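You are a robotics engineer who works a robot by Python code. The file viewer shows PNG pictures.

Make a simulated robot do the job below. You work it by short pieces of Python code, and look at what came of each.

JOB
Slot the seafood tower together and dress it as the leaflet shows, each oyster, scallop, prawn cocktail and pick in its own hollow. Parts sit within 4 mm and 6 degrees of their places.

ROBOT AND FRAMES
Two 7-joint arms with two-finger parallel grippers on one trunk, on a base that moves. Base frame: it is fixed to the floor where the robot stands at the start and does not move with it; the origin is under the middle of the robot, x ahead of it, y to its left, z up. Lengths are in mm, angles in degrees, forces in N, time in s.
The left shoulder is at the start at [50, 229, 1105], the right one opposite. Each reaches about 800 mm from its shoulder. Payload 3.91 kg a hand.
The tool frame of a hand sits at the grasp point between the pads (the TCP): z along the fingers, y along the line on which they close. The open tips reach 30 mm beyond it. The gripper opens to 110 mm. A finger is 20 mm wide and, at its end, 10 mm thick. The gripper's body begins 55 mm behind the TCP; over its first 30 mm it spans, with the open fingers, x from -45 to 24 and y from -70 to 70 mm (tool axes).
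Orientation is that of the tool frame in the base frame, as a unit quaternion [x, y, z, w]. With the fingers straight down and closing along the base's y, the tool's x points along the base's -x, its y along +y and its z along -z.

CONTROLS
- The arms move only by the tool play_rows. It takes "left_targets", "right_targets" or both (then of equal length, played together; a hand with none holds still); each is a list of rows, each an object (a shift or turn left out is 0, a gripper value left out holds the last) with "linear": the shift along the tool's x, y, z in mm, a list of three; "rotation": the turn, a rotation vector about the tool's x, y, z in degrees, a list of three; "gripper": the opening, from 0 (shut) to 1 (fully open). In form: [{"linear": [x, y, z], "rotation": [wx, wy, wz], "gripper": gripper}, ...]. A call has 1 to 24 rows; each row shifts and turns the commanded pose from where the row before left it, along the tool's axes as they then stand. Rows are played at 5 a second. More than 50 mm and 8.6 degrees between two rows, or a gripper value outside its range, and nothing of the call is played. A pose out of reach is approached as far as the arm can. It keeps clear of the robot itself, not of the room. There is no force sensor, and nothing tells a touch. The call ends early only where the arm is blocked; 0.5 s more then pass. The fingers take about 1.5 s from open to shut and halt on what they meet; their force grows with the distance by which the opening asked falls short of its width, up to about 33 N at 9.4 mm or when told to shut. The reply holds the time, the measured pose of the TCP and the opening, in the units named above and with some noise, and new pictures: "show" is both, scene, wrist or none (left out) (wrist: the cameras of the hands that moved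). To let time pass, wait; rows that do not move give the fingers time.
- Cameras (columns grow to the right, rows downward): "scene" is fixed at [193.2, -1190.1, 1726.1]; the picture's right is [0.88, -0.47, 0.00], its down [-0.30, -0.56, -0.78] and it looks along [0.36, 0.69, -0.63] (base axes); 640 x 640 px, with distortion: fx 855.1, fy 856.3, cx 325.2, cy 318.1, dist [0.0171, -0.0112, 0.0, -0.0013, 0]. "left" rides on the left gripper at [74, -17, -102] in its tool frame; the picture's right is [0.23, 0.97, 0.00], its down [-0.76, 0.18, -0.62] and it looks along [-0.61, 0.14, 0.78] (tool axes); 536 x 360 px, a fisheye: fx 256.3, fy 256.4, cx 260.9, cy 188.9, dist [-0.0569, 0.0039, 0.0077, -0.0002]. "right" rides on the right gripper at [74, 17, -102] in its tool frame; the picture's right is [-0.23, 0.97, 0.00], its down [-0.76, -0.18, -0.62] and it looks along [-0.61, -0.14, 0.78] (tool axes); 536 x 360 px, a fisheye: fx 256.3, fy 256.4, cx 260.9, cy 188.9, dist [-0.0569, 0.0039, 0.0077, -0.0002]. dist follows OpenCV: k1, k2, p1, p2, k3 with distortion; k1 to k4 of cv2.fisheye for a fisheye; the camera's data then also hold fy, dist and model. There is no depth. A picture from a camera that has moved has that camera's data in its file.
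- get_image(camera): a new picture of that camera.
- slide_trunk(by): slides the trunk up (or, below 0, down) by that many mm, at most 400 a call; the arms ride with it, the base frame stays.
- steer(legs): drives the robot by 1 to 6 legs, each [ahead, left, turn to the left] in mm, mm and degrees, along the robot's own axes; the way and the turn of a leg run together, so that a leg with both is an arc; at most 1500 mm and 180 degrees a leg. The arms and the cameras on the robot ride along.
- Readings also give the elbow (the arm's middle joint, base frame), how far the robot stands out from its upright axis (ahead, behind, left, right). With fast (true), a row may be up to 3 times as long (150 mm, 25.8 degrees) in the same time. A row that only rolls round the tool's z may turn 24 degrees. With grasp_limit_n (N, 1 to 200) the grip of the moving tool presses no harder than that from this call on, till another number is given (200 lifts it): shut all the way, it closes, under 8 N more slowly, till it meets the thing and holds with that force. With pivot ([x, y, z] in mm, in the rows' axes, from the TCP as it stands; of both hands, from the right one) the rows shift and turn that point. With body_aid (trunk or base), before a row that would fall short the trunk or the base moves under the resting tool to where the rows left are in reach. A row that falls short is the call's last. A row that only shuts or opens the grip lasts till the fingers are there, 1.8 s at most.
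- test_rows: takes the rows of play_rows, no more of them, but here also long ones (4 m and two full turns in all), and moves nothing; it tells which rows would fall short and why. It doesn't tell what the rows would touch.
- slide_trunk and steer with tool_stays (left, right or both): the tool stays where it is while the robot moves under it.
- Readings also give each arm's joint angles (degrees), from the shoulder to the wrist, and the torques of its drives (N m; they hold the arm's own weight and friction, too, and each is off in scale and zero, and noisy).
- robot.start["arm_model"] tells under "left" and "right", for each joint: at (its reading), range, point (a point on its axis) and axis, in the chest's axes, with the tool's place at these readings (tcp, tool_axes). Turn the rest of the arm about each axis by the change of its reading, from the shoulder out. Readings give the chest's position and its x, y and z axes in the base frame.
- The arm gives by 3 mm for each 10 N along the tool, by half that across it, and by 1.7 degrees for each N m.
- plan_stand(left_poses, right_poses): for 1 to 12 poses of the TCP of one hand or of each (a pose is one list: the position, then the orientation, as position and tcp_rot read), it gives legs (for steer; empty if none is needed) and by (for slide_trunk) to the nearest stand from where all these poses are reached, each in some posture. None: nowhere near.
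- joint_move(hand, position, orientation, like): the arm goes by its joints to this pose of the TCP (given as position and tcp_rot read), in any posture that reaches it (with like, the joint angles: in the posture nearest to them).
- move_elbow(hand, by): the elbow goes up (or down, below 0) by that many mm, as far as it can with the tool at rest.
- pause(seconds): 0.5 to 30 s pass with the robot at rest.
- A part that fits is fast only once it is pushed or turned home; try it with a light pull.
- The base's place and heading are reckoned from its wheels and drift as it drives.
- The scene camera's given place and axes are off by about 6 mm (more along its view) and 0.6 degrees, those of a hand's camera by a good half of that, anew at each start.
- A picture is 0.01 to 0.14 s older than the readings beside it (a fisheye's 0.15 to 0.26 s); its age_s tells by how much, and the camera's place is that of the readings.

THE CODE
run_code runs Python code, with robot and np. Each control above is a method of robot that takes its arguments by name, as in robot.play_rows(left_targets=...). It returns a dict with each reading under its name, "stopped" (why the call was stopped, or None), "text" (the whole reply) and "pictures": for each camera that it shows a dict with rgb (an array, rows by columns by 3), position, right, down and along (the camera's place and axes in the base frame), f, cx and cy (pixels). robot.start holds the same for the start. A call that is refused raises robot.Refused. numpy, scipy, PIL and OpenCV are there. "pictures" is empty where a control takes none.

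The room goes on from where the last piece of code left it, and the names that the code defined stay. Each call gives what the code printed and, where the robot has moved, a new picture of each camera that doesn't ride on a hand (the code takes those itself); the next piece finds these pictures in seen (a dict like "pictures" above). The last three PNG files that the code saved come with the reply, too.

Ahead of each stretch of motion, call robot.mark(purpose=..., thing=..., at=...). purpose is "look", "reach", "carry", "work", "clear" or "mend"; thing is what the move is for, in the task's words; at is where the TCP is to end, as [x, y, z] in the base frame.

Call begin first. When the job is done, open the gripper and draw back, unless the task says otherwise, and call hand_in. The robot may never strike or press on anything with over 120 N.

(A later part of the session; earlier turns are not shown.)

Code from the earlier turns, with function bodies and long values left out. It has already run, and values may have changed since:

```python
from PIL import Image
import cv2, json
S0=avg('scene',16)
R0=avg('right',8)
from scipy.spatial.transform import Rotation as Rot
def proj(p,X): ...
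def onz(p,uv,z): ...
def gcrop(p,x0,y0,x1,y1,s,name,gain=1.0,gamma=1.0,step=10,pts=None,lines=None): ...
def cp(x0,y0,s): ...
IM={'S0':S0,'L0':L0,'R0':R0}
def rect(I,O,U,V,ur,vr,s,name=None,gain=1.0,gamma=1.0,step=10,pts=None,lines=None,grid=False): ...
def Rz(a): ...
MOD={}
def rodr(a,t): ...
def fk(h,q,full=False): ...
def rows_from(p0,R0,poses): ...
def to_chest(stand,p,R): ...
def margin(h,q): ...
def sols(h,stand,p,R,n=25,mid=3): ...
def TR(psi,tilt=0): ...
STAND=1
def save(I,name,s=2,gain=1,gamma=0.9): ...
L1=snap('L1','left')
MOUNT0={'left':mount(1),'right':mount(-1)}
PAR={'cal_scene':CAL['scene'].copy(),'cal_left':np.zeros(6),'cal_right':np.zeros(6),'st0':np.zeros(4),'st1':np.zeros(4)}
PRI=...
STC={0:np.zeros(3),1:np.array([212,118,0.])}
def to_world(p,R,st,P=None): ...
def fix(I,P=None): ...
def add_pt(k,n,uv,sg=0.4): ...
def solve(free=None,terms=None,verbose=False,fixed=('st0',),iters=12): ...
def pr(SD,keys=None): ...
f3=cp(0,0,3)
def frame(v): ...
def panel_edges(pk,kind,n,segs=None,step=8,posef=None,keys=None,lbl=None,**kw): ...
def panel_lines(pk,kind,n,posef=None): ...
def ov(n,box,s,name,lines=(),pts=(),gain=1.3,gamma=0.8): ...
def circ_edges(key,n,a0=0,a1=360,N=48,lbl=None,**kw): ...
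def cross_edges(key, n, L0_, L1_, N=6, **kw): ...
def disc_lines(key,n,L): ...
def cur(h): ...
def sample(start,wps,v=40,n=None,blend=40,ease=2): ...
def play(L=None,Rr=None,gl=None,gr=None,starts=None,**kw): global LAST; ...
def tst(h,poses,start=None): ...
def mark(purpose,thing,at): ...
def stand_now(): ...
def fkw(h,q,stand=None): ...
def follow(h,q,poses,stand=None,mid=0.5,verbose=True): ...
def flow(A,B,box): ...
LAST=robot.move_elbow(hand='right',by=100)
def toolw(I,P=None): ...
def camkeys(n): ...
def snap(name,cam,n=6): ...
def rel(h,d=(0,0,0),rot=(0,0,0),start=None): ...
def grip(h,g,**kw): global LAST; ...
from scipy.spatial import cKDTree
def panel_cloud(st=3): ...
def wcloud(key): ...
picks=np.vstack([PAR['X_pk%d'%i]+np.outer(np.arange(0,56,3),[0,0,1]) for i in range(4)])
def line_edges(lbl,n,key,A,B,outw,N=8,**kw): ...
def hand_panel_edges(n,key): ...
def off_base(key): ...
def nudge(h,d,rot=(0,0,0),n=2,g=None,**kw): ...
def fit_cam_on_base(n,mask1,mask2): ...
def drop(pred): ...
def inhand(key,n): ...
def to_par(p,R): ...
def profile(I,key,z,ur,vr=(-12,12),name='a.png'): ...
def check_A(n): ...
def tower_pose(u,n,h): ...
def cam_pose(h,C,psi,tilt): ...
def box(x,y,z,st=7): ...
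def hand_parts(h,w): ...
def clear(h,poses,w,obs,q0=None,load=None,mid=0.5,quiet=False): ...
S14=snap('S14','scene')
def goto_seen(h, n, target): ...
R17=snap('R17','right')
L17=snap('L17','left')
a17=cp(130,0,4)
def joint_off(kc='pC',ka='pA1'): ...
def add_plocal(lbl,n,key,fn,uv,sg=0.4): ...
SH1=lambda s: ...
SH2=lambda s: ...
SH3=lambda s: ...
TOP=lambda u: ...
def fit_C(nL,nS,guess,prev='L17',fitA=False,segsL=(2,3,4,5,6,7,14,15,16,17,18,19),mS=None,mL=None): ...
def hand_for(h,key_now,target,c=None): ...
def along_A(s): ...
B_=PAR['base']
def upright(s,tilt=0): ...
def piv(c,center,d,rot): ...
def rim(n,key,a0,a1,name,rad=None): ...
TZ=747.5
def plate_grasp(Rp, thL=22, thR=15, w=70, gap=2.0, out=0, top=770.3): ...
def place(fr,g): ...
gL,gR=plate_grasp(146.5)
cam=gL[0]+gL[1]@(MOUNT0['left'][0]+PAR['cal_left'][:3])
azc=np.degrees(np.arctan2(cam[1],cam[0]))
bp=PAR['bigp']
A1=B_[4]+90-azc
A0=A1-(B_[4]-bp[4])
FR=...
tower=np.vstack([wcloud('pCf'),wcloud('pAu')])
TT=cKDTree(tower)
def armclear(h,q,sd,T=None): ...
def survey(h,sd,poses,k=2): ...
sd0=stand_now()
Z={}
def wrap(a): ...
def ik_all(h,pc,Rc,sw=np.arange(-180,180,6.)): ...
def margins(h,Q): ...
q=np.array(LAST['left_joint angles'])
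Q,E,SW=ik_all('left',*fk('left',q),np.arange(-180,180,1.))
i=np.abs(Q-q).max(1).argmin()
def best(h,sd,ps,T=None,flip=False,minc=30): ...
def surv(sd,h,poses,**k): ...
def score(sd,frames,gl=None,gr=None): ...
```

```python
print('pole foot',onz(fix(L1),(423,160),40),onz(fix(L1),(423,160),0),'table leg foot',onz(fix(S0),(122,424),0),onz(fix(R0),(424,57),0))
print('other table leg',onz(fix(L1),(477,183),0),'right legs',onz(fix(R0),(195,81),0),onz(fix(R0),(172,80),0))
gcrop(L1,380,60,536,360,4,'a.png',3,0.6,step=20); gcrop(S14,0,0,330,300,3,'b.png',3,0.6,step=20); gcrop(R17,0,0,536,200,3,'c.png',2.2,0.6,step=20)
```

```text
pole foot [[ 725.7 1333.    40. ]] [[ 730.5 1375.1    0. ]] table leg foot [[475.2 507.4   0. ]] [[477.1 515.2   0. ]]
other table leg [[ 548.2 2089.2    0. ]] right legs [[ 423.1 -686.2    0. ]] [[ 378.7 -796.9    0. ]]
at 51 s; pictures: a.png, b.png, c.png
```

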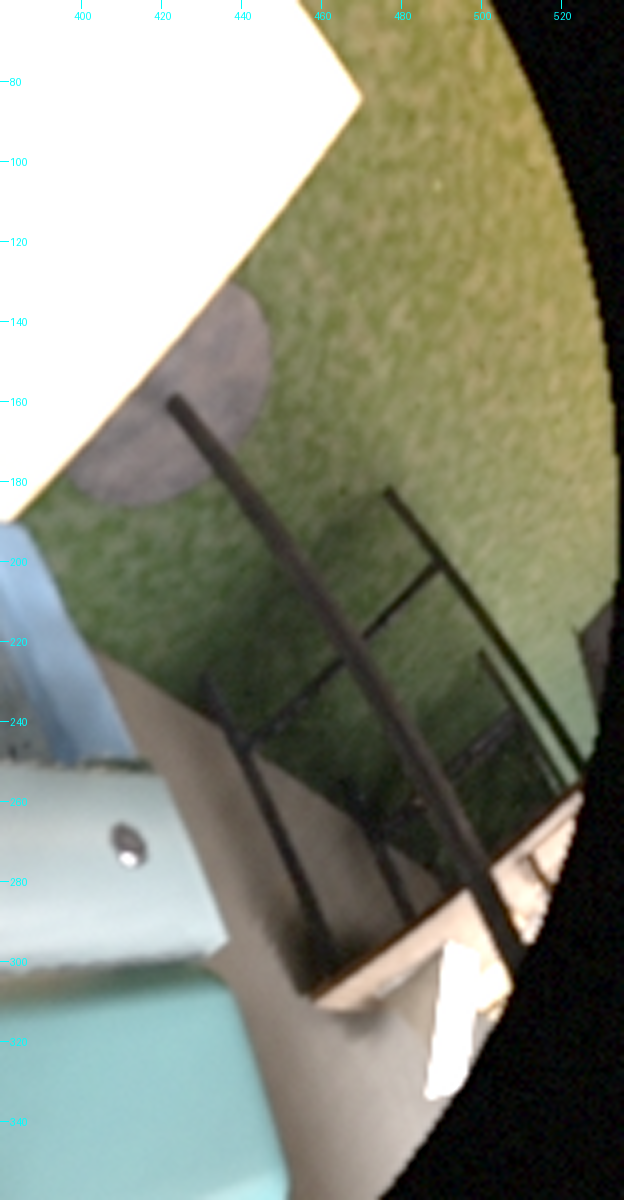

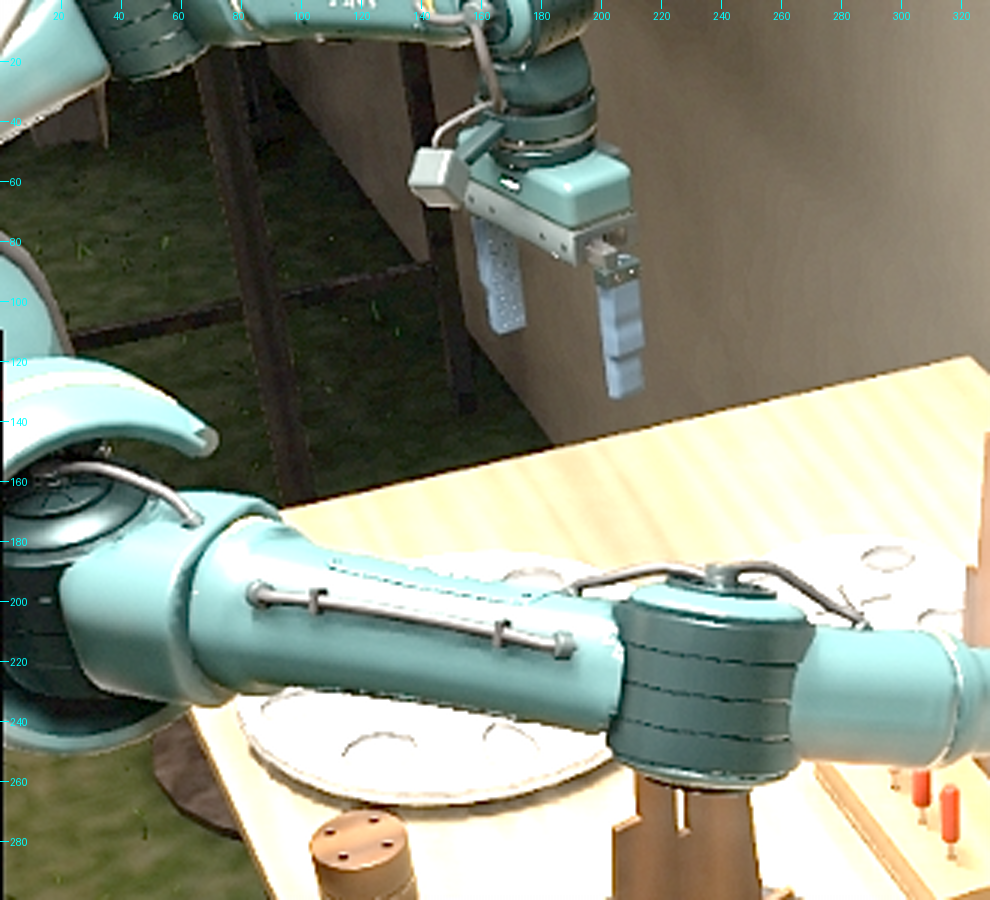

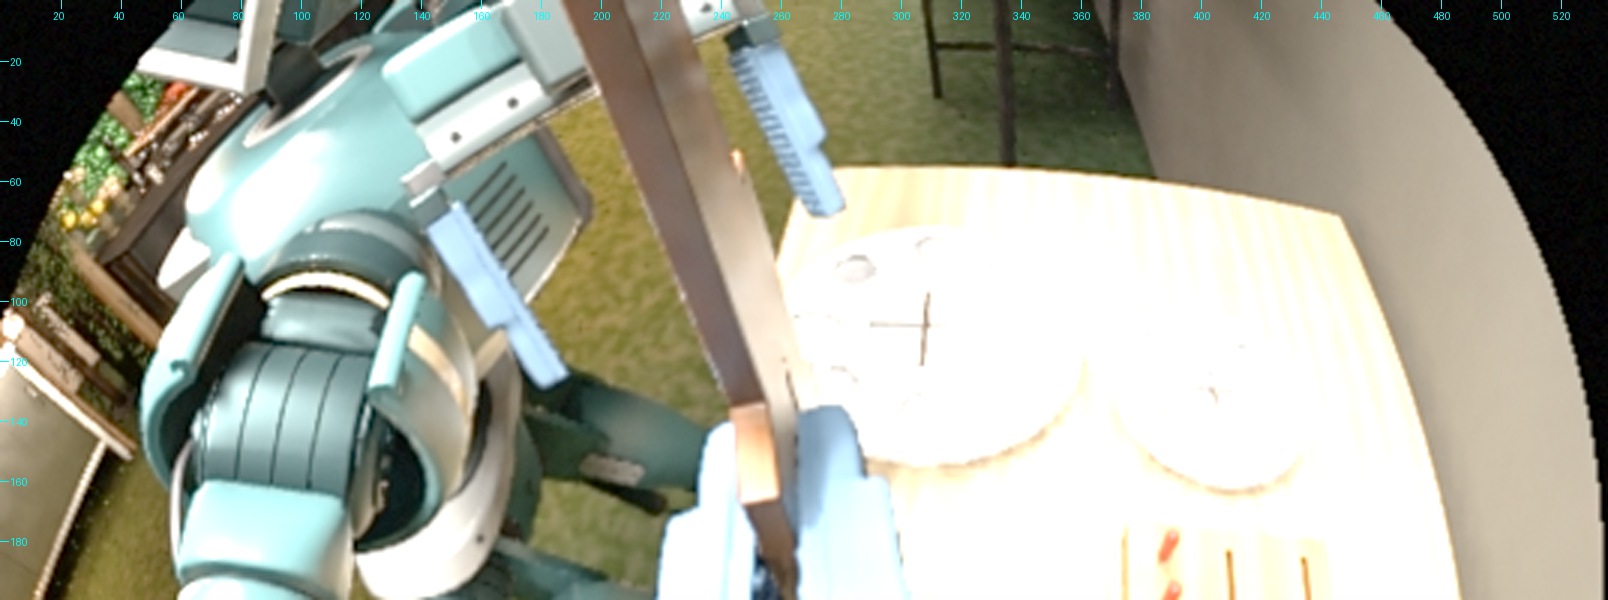

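```python
c=cur('right')
RET=(np.array([628,-295,1000.]),TR(-84,-30))
s0=(c[0]+[0,0,3],c[1])
P_=[s0,s0]+sample(s0,[(s0[0]-c[1][:,2]*70,c[1]),RET],v=30,blend=25)
clear('right',P_[5:],28,{'tower':tower}); print(tst('right',P_))
def drive_leg(target):
    sd=stand_now(); dth=wrap(target[2]-sd[2]); dl=Rz(-sd[2])@np.array([target[0]-sd[0],target[1]-sd[1],0]); t=np.radians(dth)
    k=1 if abs(t)<1e-6 else (t/2)/np.sin(t/2); v=Rz(-dth/2)@dl*k; return [round(v[0],1),round(v[1],1),round(dth,1)]
def drive_path(leg,n=12):
    sd=stand_now(); out=[]
    for f in np.linspace(0,1,n):
        t=np.radians(leg[2]*f); k=1 if abs(t)<1e-6 else np.sin(t/2)/(t/2); d=Rz(sd[2]+leg[2]*f/2)@np.array([leg[0],leg[1],0])*f*k
        out.append((sd[0]+d[0],sd[1]+d[1],sd[2]+leg[2]*f,sd[3]))
    return out
def ride_clear(leg,state,T=None,load=None):
    T=T or TT; out={}
    for h,(q,w) in state.items():
        hp=np.vstack(list(hand_parts(h,w).values())); m=1e9;a=1e9
        for sd in drive_path(leg):
            p,R,P=fkw(h,q,sd); m=min(m,T.query(p+hp@R.T)[0].min()); a=min(a,armclear(h,q,sd,T))
        out[h]=(round(m),round(a),np.round(p).tolist())
    return out
leg=drive_leg((150,360,-22)); print(leg)
qr=follow('right',np.array(LAST['right_joint angles']),P_,verbose=False)[-1]
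print(ride_clear(leg,{'right':(qr,28),'left':(np.array(LAST['left_joint angles']),110)}))
```

```text
right clearances {('fing', 'tower'): (37, 0)} lowest z 904 min joint margin 11 end q [108. 104. -92.  95. -62. 104. -82.]
every row is in reach
[np.float64(-82.6), np.float64(236.7), np.float64(-36.6)]
{'right': (121, 198, [232.0, -221.0, 1000.0]), 'left': (130, 299, [304.0, 61.0, 1136.0])}
at 51 s; pictures: scene
```

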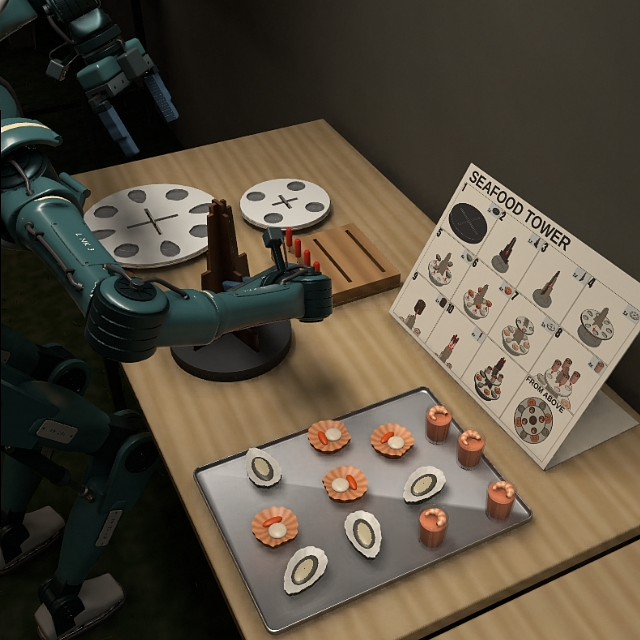

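```python
mark('clear','second upright panel',RET[0])
r=play(Rr=P_,gr=[None,0.25]+[None]*(len(P_)-2),starts={'right':c})
R25=snap('R25','right'); L25=snap('L25','left'); S25=snap('S25','scene')
ov('R25',(120,0,420,260),4,'a.png',panel_lines('pCf','bot','R25')+panel_lines('pAu','top','R25'),gain=1.2)
ov('S25',(170,170,300,380),5,'b.png',panel_lines('pCf','bot','S25')+panel_lines('pAu','top','S25'),gain=1.6)
gcrop(L25,200,0,310,180,6,'c.png',1.5,0.8)
```

```text
right t=54.4 at [ 625.3 -293.3  997.7] ypr [-83.92, 29.55, 0.24] read-cam [1.8 0.8 0.7] w=27.5 err [-2.7  1.7 -2.3] [-0.42, -0.25, -0.03]
    q [108.0, 104.3, -91.5, 95.8, -62.4, 104.1, -82.0] tau [2.66, -4.55, 3.9, 0.61, 0.6, 0.0, 0.12] elbow [349.4, -395.0, 1080.4] chest z 1098.5
at 54 s; pictures: scene, a.png, b.png, c.png
```

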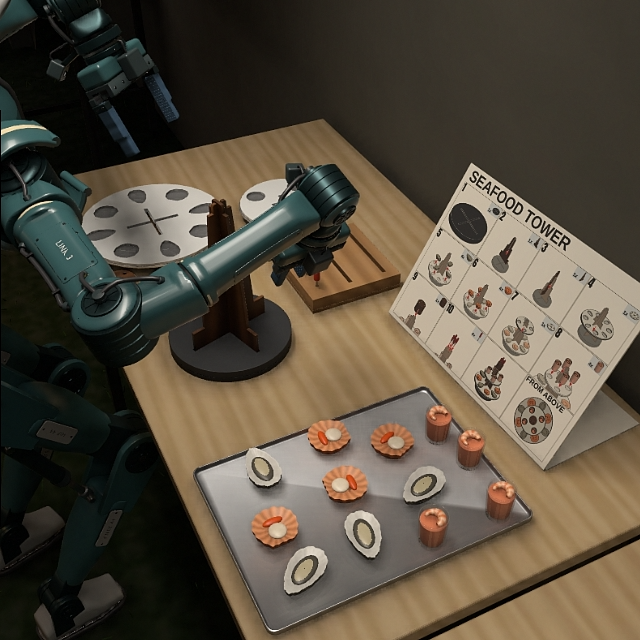

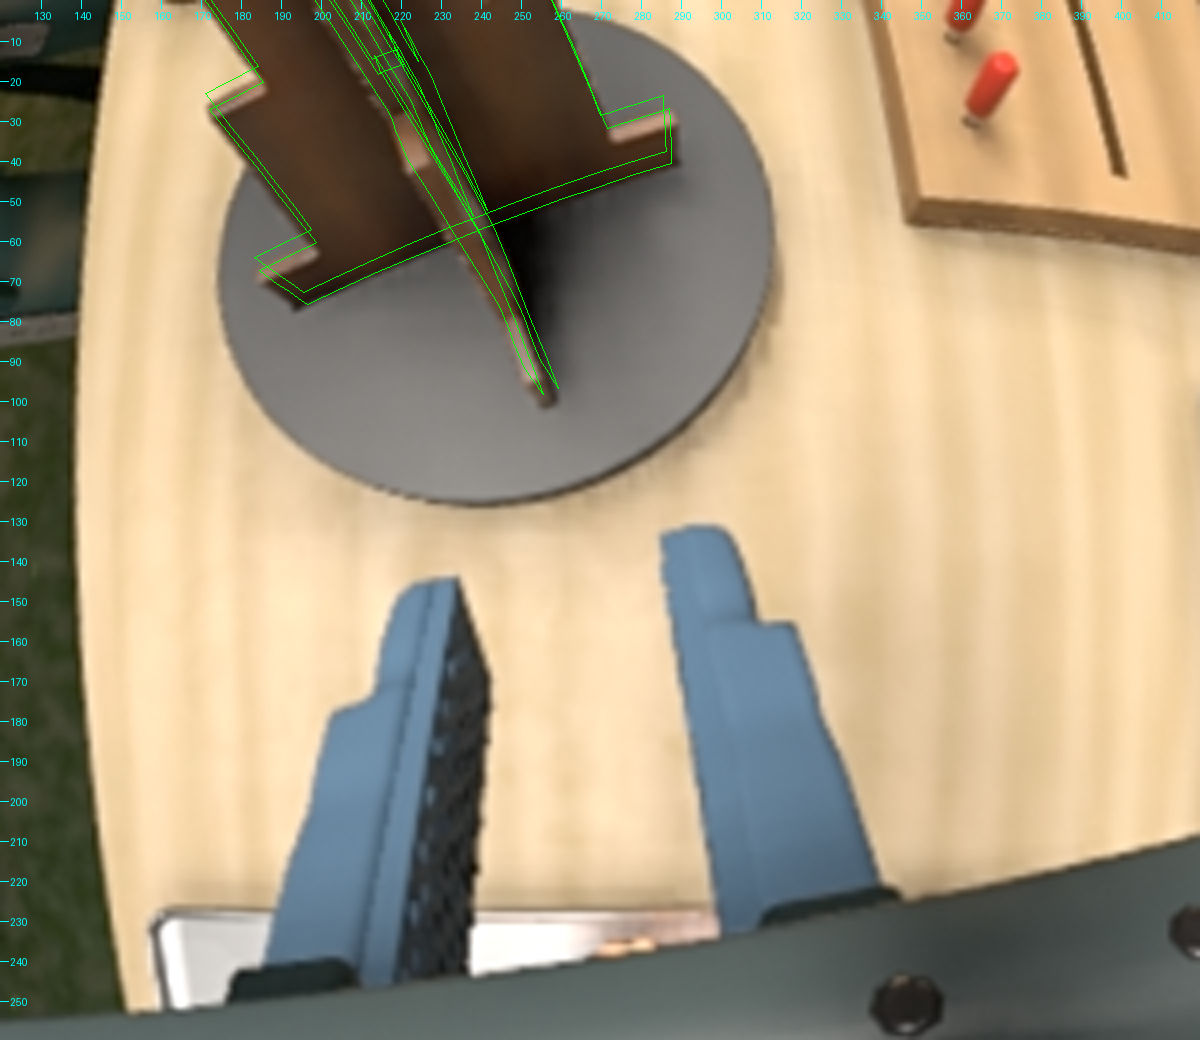

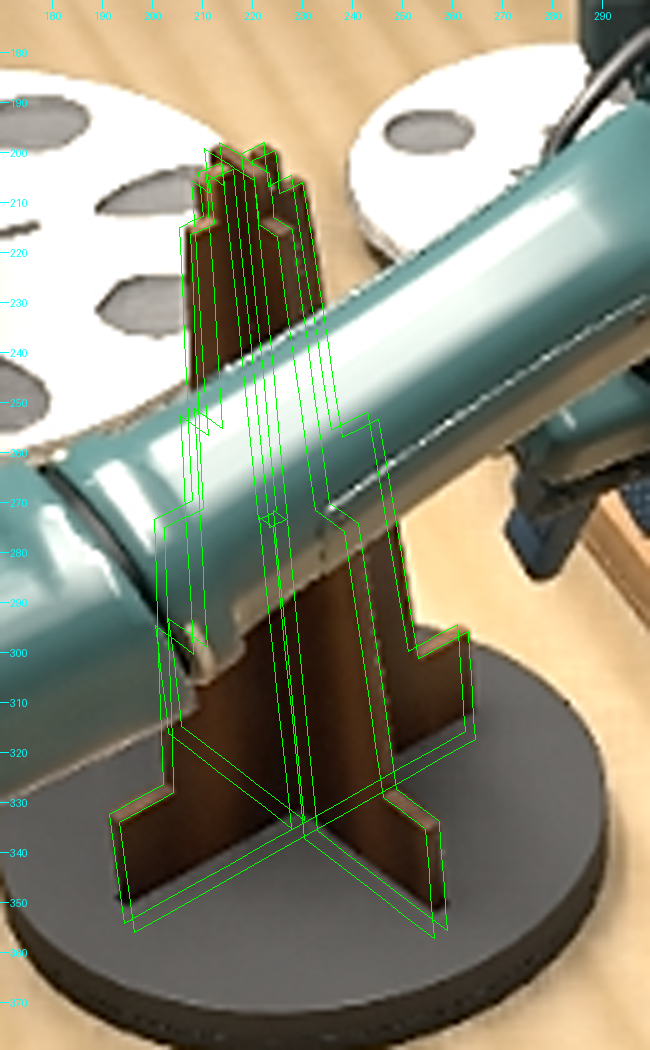

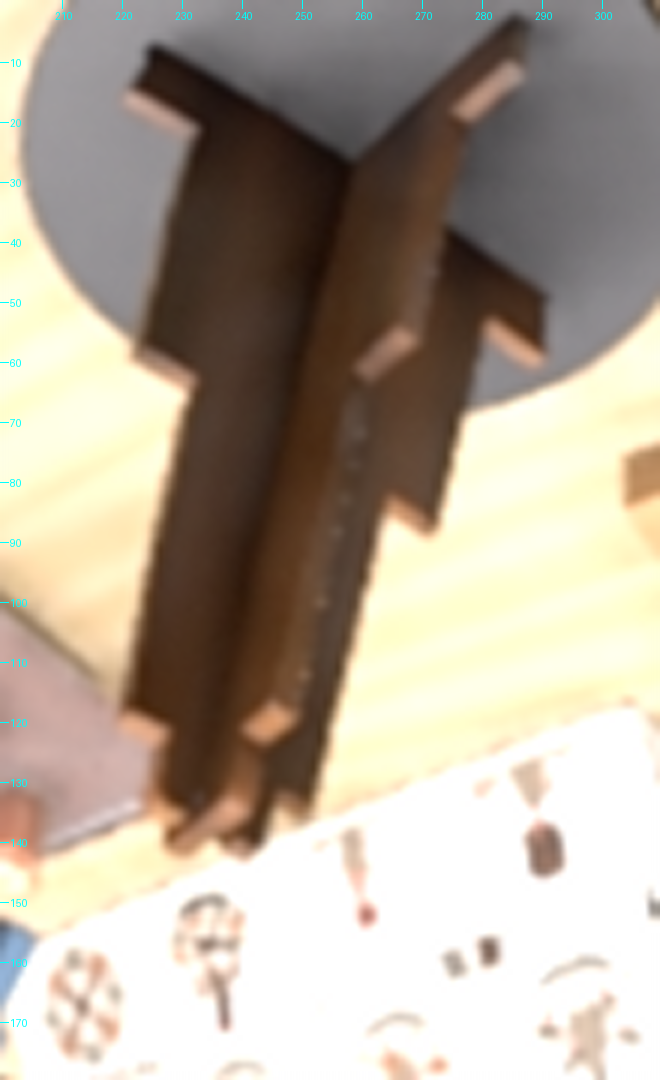

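```python
def drive(leg,**kw):
    global LAST,STAND
    old=STAND; LAST=robot.steer(legs=[[float(x) for x in leg]],**kw); print(LAST['stopped'],LAST['robot x, y, heading'],LAST['chest position'])
    STAND=max(STC)+1; c_=np.array(LAST['chest position'][:2]+[0.]); STC[STAND]=c_
    pw,Rw=to_world(c_,np.eye(3),old); v=np.r_[pw-c_,PAR['st%d'%old][3]]
    PAR['st%d'%STAND]=v; PRI['st%d'%STAND]=(v.copy(),np.array([8,8,0.5,0.8])); print('stand',STAND,np.round(stand_now(),1))
mark('reach','big plate',bp[:3])
drive(leg)
L26=snap('L26','left'); R26=snap('R26','right'); S26=snap('S26','scene',12)
ov('L26',(0,0,536,280),3,'a.png',panel_lines('pCf','bot','L26')+panel_lines('pAu','top','L26')+disc_lines('base','L26',76),gain=1.2)
save(R26,'b.png',2)
gcrop(S26,190,190,250,300,9,'c.png',2,0.8)
```

```text
None [150.5, 358.0, -21.7] [148.1, 362.0, 1099.2]
stand 2 [ 151.6  364.2  -22.1 1099.1]
at 57 s; pictures: scene, a.png, b.png, c.png
```

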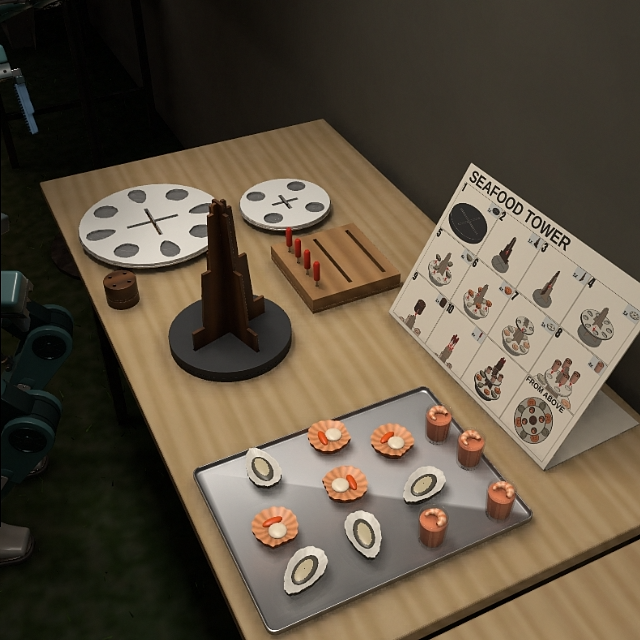

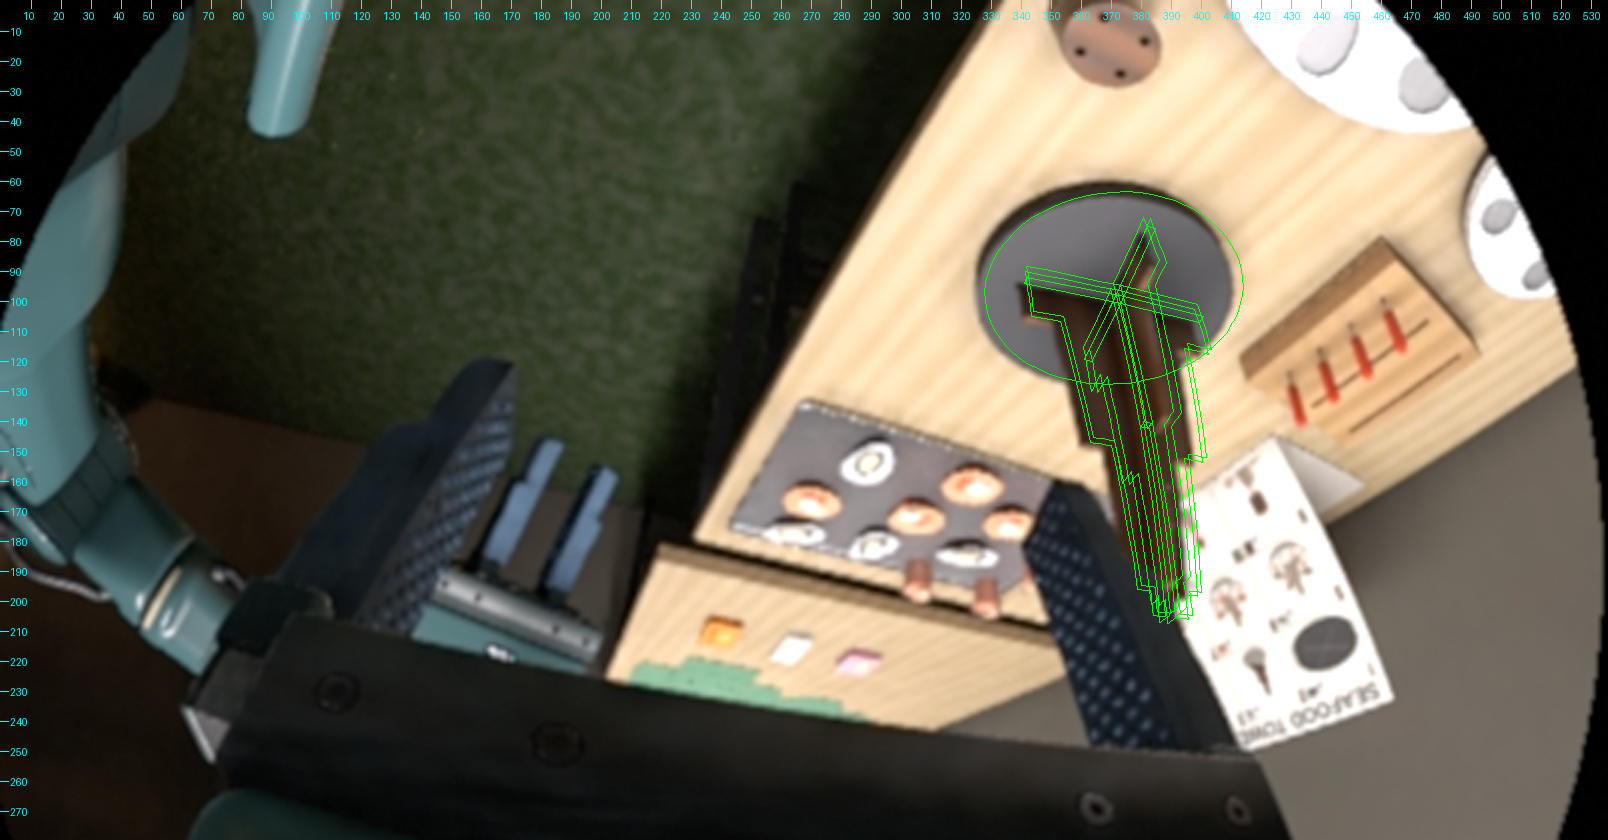

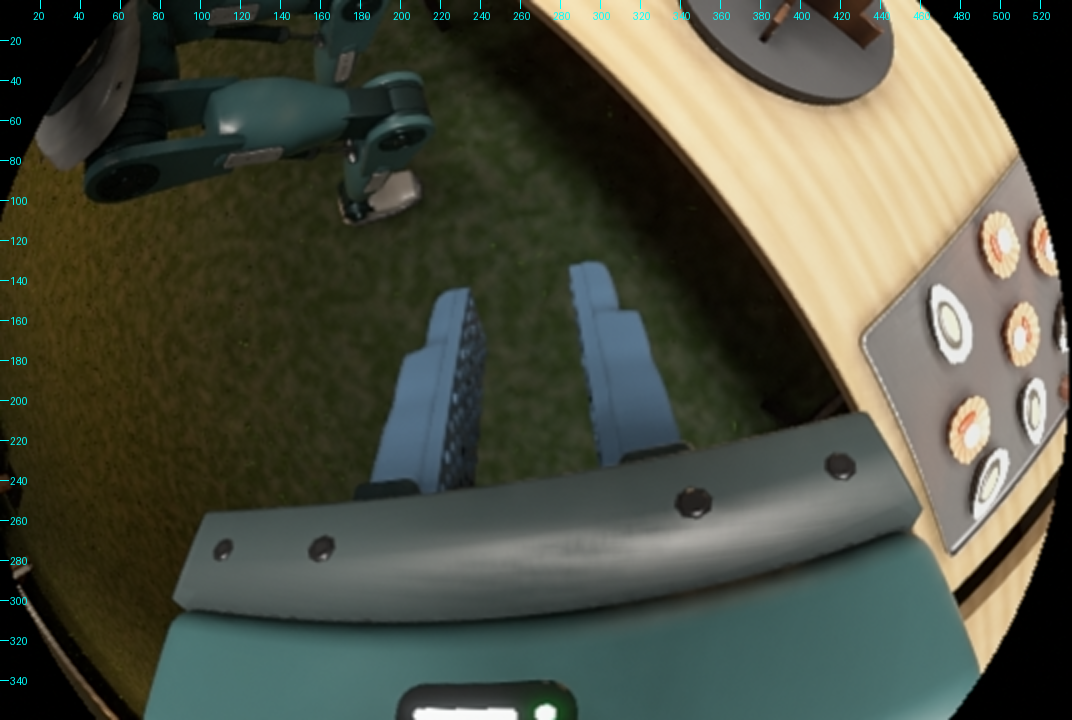

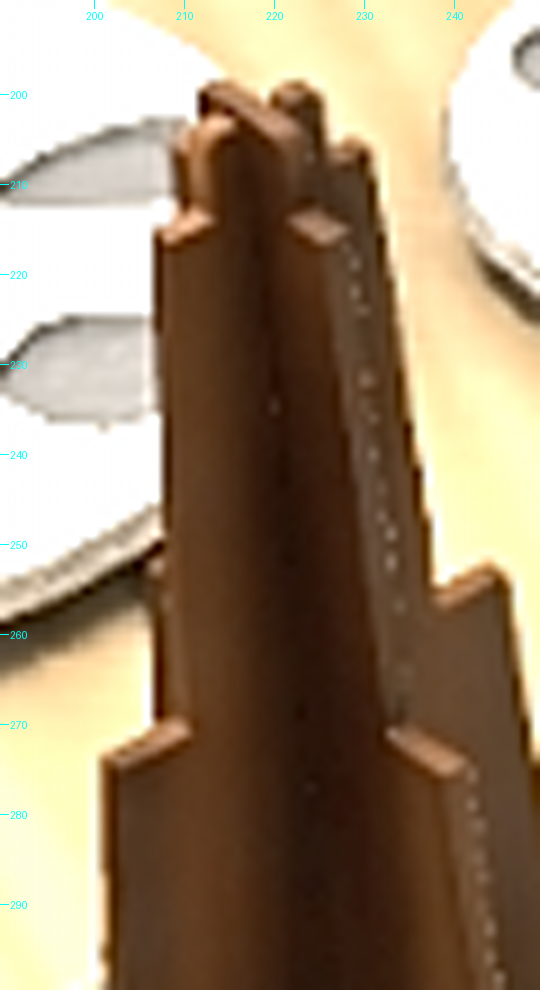

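```python
print('base moved px',flow(S0,S26,(165,350,200,385)),flow(S0,S26,(262,345,296,380)))
f2=cp(0,0,2)
for k,uv in {'rack_t-':f3(1248,380),'rack_b-':f3(1238,357),'rack_b+':f3(1381,236),'rack_t+':f3(1400,252),'pk0':f3(1291,373),'pk3':f3(1386,302),'oyA':f3(868,463),'sc1':f3(973,488),'sc3':f3(912,517),'cap+-':f3(1120,74),'cap--':f3(1080,52),'cap++':f3(1145,41)}.items():
    if k!='rack_t+': add_pt(k,'L26',uv,0.7)
for k,uv in {'oyA':f2(950,324),'sc1':f2(1003,246),'sc3':f2(1019,338),'oyB':f2(1034,410),'sc4':f2(971,436)}.items(): add_pt(k,'R26',uv,0.9)
SD=solve(free=['st2','dp_L26','dp_R26'],verbose=True)
for rep in range(2):
    circ_edges('base','L26',-60,10,10,pol=1,mode='max',w=2); circ_edges('bigp','L26',-110,0,20,pol=-1,mode='max',w=2,mask=lambda uv,X:uv[:,1]>33)
    SD=solve(free=['st2','dp_L26','dp_R26'],verbose=rep)
pr(SD)
# tower: both panels
PRI['pCf']=(np.array([B_[0],B_[1],756.8,0,0,B_[4]+90]),np.array([.6,.6,.6,.4,.1,.2])); PRI['pAu']=(np.array([B_[0],B_[1],756.8,0,0,B_[4]]),np.array([1,.5,.6,.4,.1,.2]))
s26=cp(190,190,9); l25=cp(200,0,6)
camkeys('L25'); PRI['dp_L25']=(np.zeros(6),np.array([2,2,2,.3,.3,.3])); PAR['dp_L25']=PAR['dp_L22'].copy()
for k,uv in {'rack_b-':a17(693,305),'rack_t+':a17(1030,237),'pk0':a17(771,356),'pk3':a17(982,292)}.items():
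    x,y=uv.round().astype(int); add_pt(k,'L25',proj(fix(L17),PAR['X_'+k])[0]+flow(L17,L25,(x-12,y-12,x+12,y+12)),0.3)
circ_edges('base','L25',pol=1,mode='max',w=2,mask=lambda uv,X:(uv[:,0]<215)|(uv[:,0]>284))
for l_,k_,f_,uv in (('a','pCf',SH1(1),l25(489,91)),('b','pCf',SH2(1),l25(385,353)),('c','pCf',SH3(1),l25(267,722)),('d','pCf',TOP(0),l25(207,826)),('e','pAu',SH1(-1),l25(161,111)),('f','pAu',SH1(1),l25(514,346)),('g','pAu',SH2(1),l25(407,513)),('h','pAu',SH2(-1),l25(165,370)),('i','pAu',SH3(-1),l25(141,726))): add_plocal(l_,'L25',k_,f_,uv,0.35)
for l_,k_,f_,uv in (('a','pCf',SH3(-1),s26(319,230)),('b','pCf',SH2(-1),s26(428,753)),('c','pCf',TOP(0),s26(252,113)),('d','pAu',SH3(-1),s26(187,230)),('e','pAu',SH2(-1),s26(148,745)),('f','pAu',SH2(1),s26(467,585)),('g','pAu',TOP(-8.3),s26(215,130)),('h','pAu',TOP(8.3),s26(295,95))): add_plocal(l_,'S26',k_,f_,uv,0.3)
for rep in range(2):
    panel_edges('pAu','top','S26',segs=[1,3,5,18,20],w=1.5,thr=4,step=7,mask=lambda uv,X:X[:,2]>778); panel_edges('pAu','top','L25',segs=[1,3,5,16,18,20],w=1.5,thr=4,step=7,mask=lambda uv,X:X[:,2]>778)
    SD=solve(free=['pAu','pCf','dp_L25'],verbose=rep)
pr(SD)
for k in('pAu','pCf'):
    a,A=frame(PAR[k]); print(k,'top',Rz(-B_[4])@(a+A@[0,0,269.5]-B_[:3]),'bottom',Rz(-B_[4])@(a-B_[:3]))
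```

```text
base moved px [0.2 0.1] [-0.2  0. ]
  big ('pt', 'sc1', 'R26') [ 0.5 -2.9]
  big ('pt', 'sc1', 'R26') [ 0.5 -2.9]
st2 [2.23, 5.81, -0.19, 0.47] +- [1.51, 1.36, 0.47, 0.12]
dp_L26 [-0.26, -0.3, -0.23, -0.05, 0.05, -0.05] +- [0.76, 0.74, 0.71, 0.08, 0.08, 0.09]
dp_R26 [0.25, 0.34, 0.03, 0.02, -0.02, 0.05] +- [0.76, 0.74, 0.75, 0.09, 0.09, 0.09]
pAu [582.97, -129.19, 756.89, 0.42, 0.08, 13.86] +- [0.18, 0.28, 0.28, 0.1, 0.06, 0.14]
pCf [582.92, -129.79, 756.77, 0.09, -0.07, 104.21] +- [0.42, 0.38, 0.31, 0.12, 0.08, 0.18]
dp_L25 [-0.86, 0.36, -1.53, -0.13, -0.14, 0.14] +- [0.53, 0.88, 0.49, 0.12, 0.08, 0.12]
pAu top [  0.7  -1.8 256.3] bottom [  0.3   0.2 -13.2]
pCf top [  0.6  -0.7 256.2] bottom [  0.1  -0.4 -13.3]
at 57 s; pictures: none, as the robot has not moved
```

```python
A0=60.0; A1=A0+B_[4]-bp[4]
bp=PAR['bigp']; F0=(bp[:3].copy(),Rz(A0))
gLo,gRo=plate_grasp(146.5,out=9)
preL=place((F0[0]+[0,0,32],F0[1]),gLo); preR=place((F0[0]+[0,0,32],F0[1]),gRo)
cl,cr=cur('left'),cur('right')
PLf=sample(cl,[((520,290,1010),Rot.from_matrix(preL[1]).as_matrix()),preL],n=17,blend=90)
PRt=sample(cr,[((400,40,915),preR[1]),preR],n=17,blend=90)
def stepmax(s0,P): 
    r=rows_from(s0[0],s0[1],P); return round(max(np.linalg.norm(x['linear']) for x in r),1),round(max(np.linalg.norm(x['rotation']) for x in r),1)
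print(stepmax(cl,PLf),stepmax(cr,PRt))
tower=np.vstack([wcloud('pCf'),wcloud('pAu')]); TT=cKDTree(tower)
capc=np.mean([PAR['X_cap'+k] for k in('--','-+','++','+-')],0); print('cap',capc)
def cyl(c,r,z0,z1,st=5): return np.array([[c[0]+rr*np.cos(a),c[1]+rr*np.sin(a),z] for z in np.linspace(z0,z1,max(2,int((z1-z0)/st))) for rr in (np.linspace(0,r,max(2,int(r/st))) if z==z1 else [r]) for a in np.linspace(0,6.283,max(2,int(6.28*rr/st)))])
OB={'tower':tower,'cap':cyl(capc,27,748,795),'small':cyl(PAR['smlp'],95,758,770),'picks':picks}
ql,_=clear('left',PLf+[place(F0,gL)],70,OB); qr,_=clear('right',PRt+[place(F0,gR)],110,OB)
hl=np.vstack(list(hand_parts('left',110).values())); hr=np.vstack(list(hand_parts('right',110).values()))
print([round(cKDTree(a[0]+hl@a[1].T).query(b[0]+hr@b[1].T)[0].min()) for a,b in zip(PLf,PRt)])
up=[(F0[0]+[0,0,z],F0[1]) for z in (0,100,200,305)]
print(tst('left',PLf+[place(f,gL) for f in up])); print(tst('right',PRt+[place(f,gR) for f in up]))
```

```text
(np.float64(38.0), np.float64(6.9)) (np.float64(31.8), np.float64(1.5))
cap [454.8  69.4 794.4]
left clearances {} lowest z 750 min joint margin 11 end q [  69.   49.  -84.   95.  -86.   68. -147.]
right clearances {('fing', 'cap'): (38, 13), ('body', 'cap'): (27, 17)} lowest z 749 min joint margin 12 end q [  82.   38. -105.  107.  -99.   58.  -11.]
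[215, 209, 201, 193, 186, 180, 175, 173, 171, 168, 165, 163, 165, 167, 169, 170, 171]
every row is in reach
every row is in reach
at 57 s; pictures: scene
```

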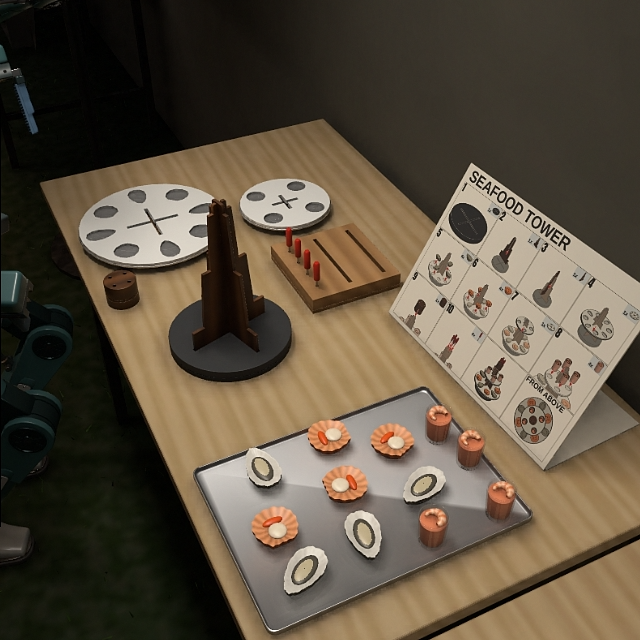

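```python
mark('reach','big plate',place(F0,gR)[0])
play(L=PLf,Rr=PRt,gl=np.r_[np.linspace(1,0.636,12),[0.636]*5],gr=np.r_[np.linspace(0.3,1,12),[1]*5],starts={'left':cl,'right':cr})
L27=snap('L27','left'); R27=snap('R27','right'); S27=snap('S27','scene')
def hollow_pts():
    oy=np.array([(77,0),(81,6.5),(90,13),(100,16.8),(112,18.5),(122,17),(130,12),(134.5,6),(136,0)]); oy=np.vstack([oy,(oy*[1,-1])[-2::-1]])
    an=np.radians(np.arange(0,361,15)); sc=np.stack([108.5+24.3*np.cos(an),24.3*np.sin(an)],1); return oy,sc
def plate_lines(n,fr=None):
    p,R=fr if fr is not None else (PAR['bigp'][:3],Rz(PAR['bigp'][4])); F=fix(IM[n]); oy,sc=hollow_pts(); out=[]
    an=np.radians(np.arange(0,361,4)); out.append(proj(F,p+146.5*np.stack([np.cos(an),np.sin(an),0*an],1)@R.T))
    for a in range(0,360,45): q=(oy if a%90==0 else sc); out.append(proj(F,p+np.c_[q,0*q[:,0]]@(R@Rz(a)).T))
    for a in (0,90):
        q=np.array([[-53,-3.5,0],[0,-3.5,0],[53,-3.5,0],[53,3.5,0],[0,3.5,0],[-53,3.5,0],[-53,-3.5,0]]); out.append(proj(F,p+q@(R@Rz(a)).T))
    return out
ov('L27',(0,0,536,280),3,'a.png',plate_lines('L27'),gain=1,gamma=1.3); ov('R27',(0,0,536,280),3,'b.png',plate_lines('R27'),gain=1,gamma=1.3)
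```

```text
left t=61.1 at [647.5 372.5 825.2] ypr [-30.32, 0.13, -22.16] read-cam [-0.6 -1.4  0.3] w=69.8 err [-0.6 -0.5 -1.2] [-0.08, 0.19, -0.32]
    q [70.5, 50.8, -81.2, 97.1, -84.4, 72.4, -146.6] tau [12.94, 1.91, 6.93, 0.61, 0.07, -0.13, -0.05] elbow [546.9, 692.7, 1032.0] chest z 1098.1
right t=61.1 at [503.6 122.9 812.4] ypr [-120.02, 15.07, -0.2] read-cam [-0.1  0.9  1.8] w=109.8 err [ 1.4  2.7 -0.6] [0.16, 0.13, 0.04]
    q [86.3, 40.0, -104.7, 109.7, -95.3, 60.3, -11.6] tau [9.52, -0.91, 4.12, 0.9, 0.0, -0.42, 0.14] elbow [271.5, -135.5, 1078.4] chest z 1098.1
at 61 s; pictures: scene, a.png, b.png
```

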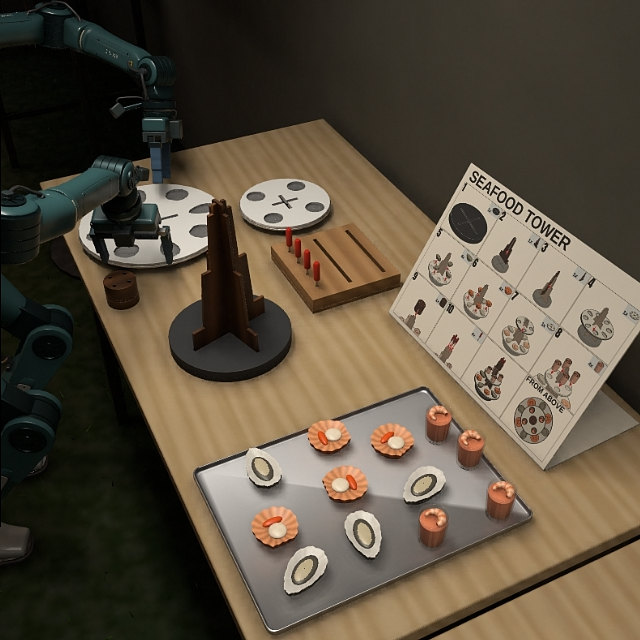

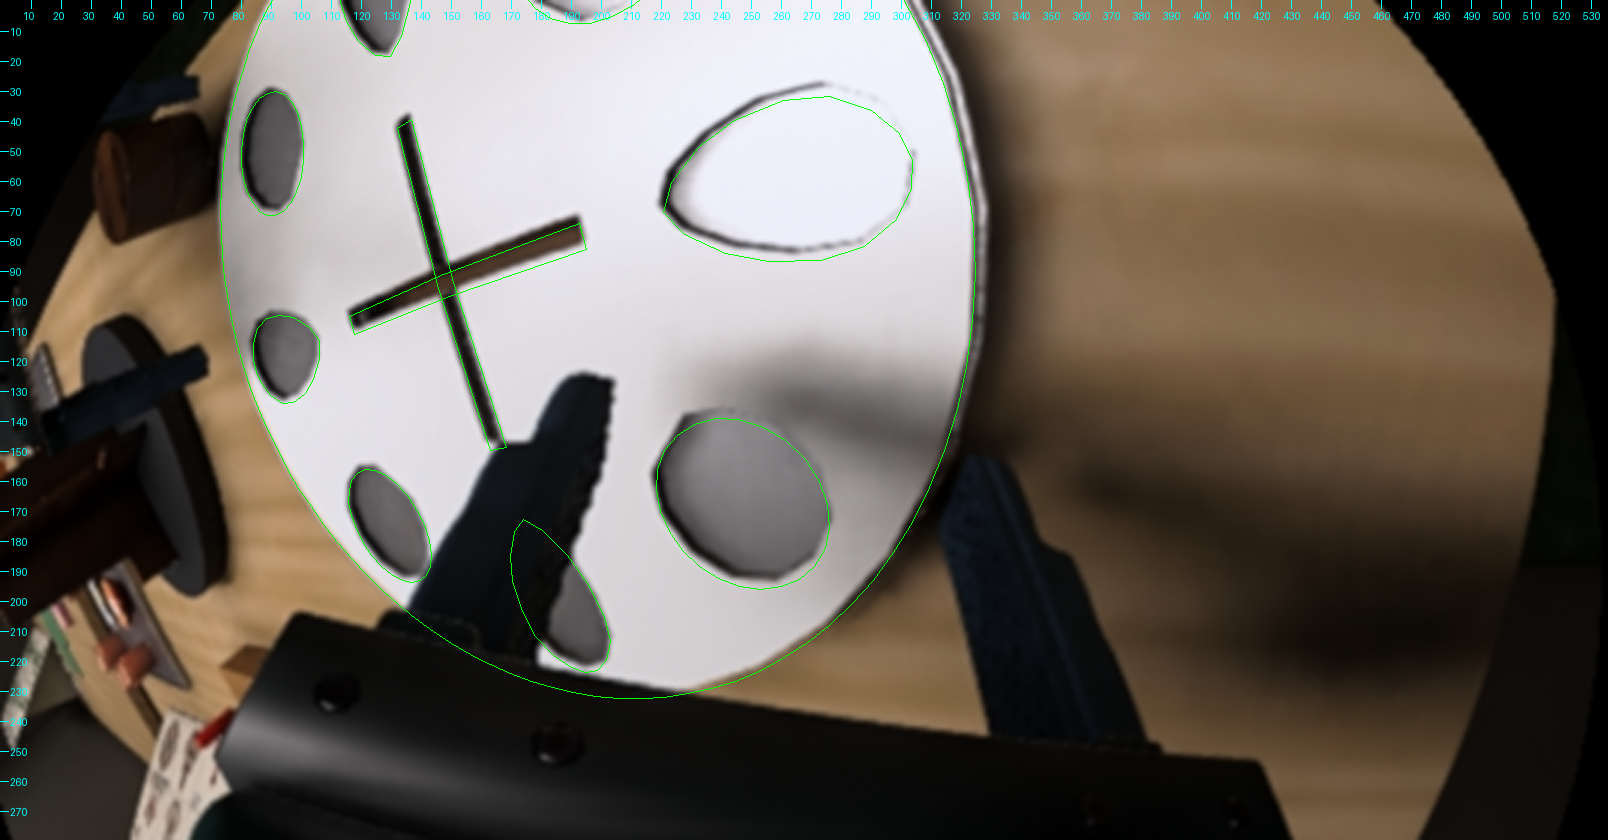

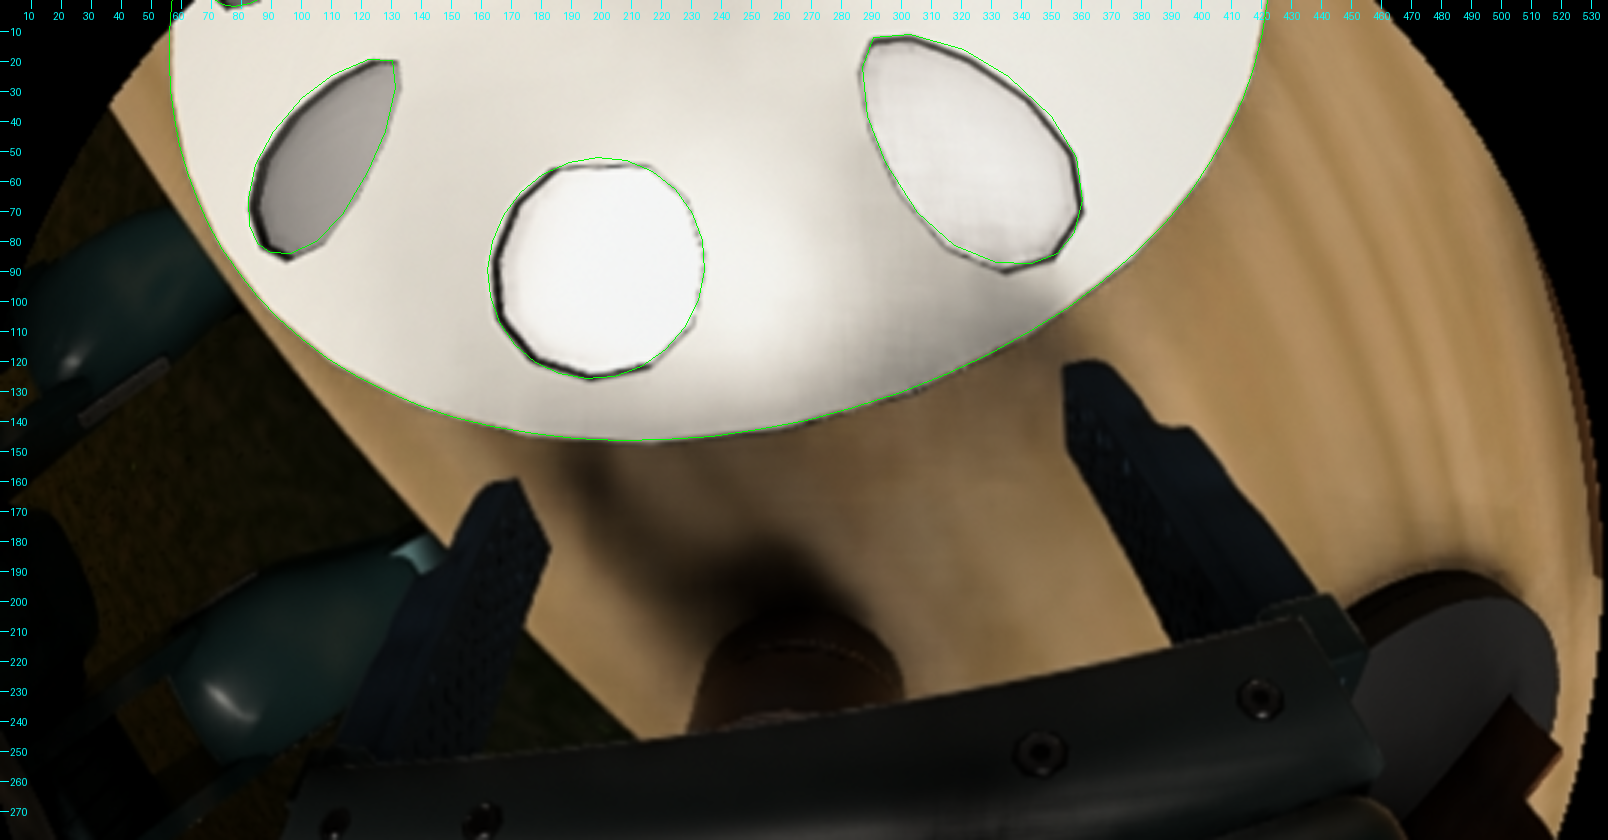

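```python
for n in('L27','R27'): camkeys(n); PRI['dp_'+n]=(np.zeros(6),np.array([1.5,1.5,1.5,.15,.15,.15]))
for k,uv in {'bp_c':f3(445,279),'bp_+y':f3(580,227),'bp_-y':f3(350,319),'bp_-x':f3(403,117)}.items(): add_pt(k,'L27',uv,0.7)
solve(free=['dp_L27'])
def dark(n,uv,thr=60,k=9):
    g=cv2.erode(IM[n]['rgb'].mean(2).astype(np.float32),np.ones((k,k))); return g[np.clip(uv[:,1].astype(int),0,g.shape[0]-1),np.clip(uv[:,0].astype(int),0,g.shape[1]-1)]<thr
for rep in range(3):
    circ_edges('bigp','L27',N=90,pol=-1,mode='near',w=3 if rep==0 else 2,thr=12,mask=lambda uv,X:~((uv[:,0]>128)&(uv[:,0]<232)&(uv[:,1]>190)))
    cross_edges('bigp','L27',9,48,pol=1,mode='max',w=2,sg=0.4,mask=lambda uv,X:uv[:,1]<140)
    circ_edges('bigp','R27',170,310,N=60,pol=-1,mode='max',w=3,thr=8,mask=lambda uv,X:(uv[:,0]>40)&(uv[:,1]<160))
    SD=solve(free=['dp_L27','dp_R27','bigp'] if rep==2 else ['dp_L27','dp_R27'],verbose=rep==2)
pr(SD)
v=PAR['bigp']; U=Rz(v[4])
def mosaic(ims,name,horizontal=True):
    W_=Image.new('RGB',(sum(i.width for i in ims),max(i.height for i in ims)) if horizontal else (max(i.width for i in ims),sum(i.height for i in ims))); o=0
    for i in ims:
        W_.paste(i,(o,0) if horizontal else (0,o)); o+=i.width if horizontal else i.height
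    W_.save(name)
def hol(n,a,g=1.5):
    U=Rz(v[4]+a); return rect(IM[n],v[:3],U[:,0],U[:,1],(70,150),(-32,32),9,'t.png',gamma=g,step=10,grid=True)
mosaic([hol('R27',270),hol('R27',225)],'a.png'); mosaic([hol('L27',90),hol('L27',45)],'b.png'); mosaic([hol('R27',180),hol('L27',225)],'c.png')
import os; os.remove('t.png')
```

```text
dp_L27 [2.02, 0.06, -0.04, 0.04, -0.1, 0.04] +- [0.27, 0.29, 0.29, 0.07, 0.08, 0.11]
dp_R27 [0.28, 0.13, 1.3, -0.01, -0.03, -0.0] +- [0.43, 0.32, 0.39, 0.14, 0.14, 0.14]
bigp [582.42, 259.18, 770.36, 146.49, -2.57, 3.54] +- [0.1, 0.13, 0.18, 0.15, 0.12, 0.05]
at 61 s; pictures: a.png, b.png, c.png
```

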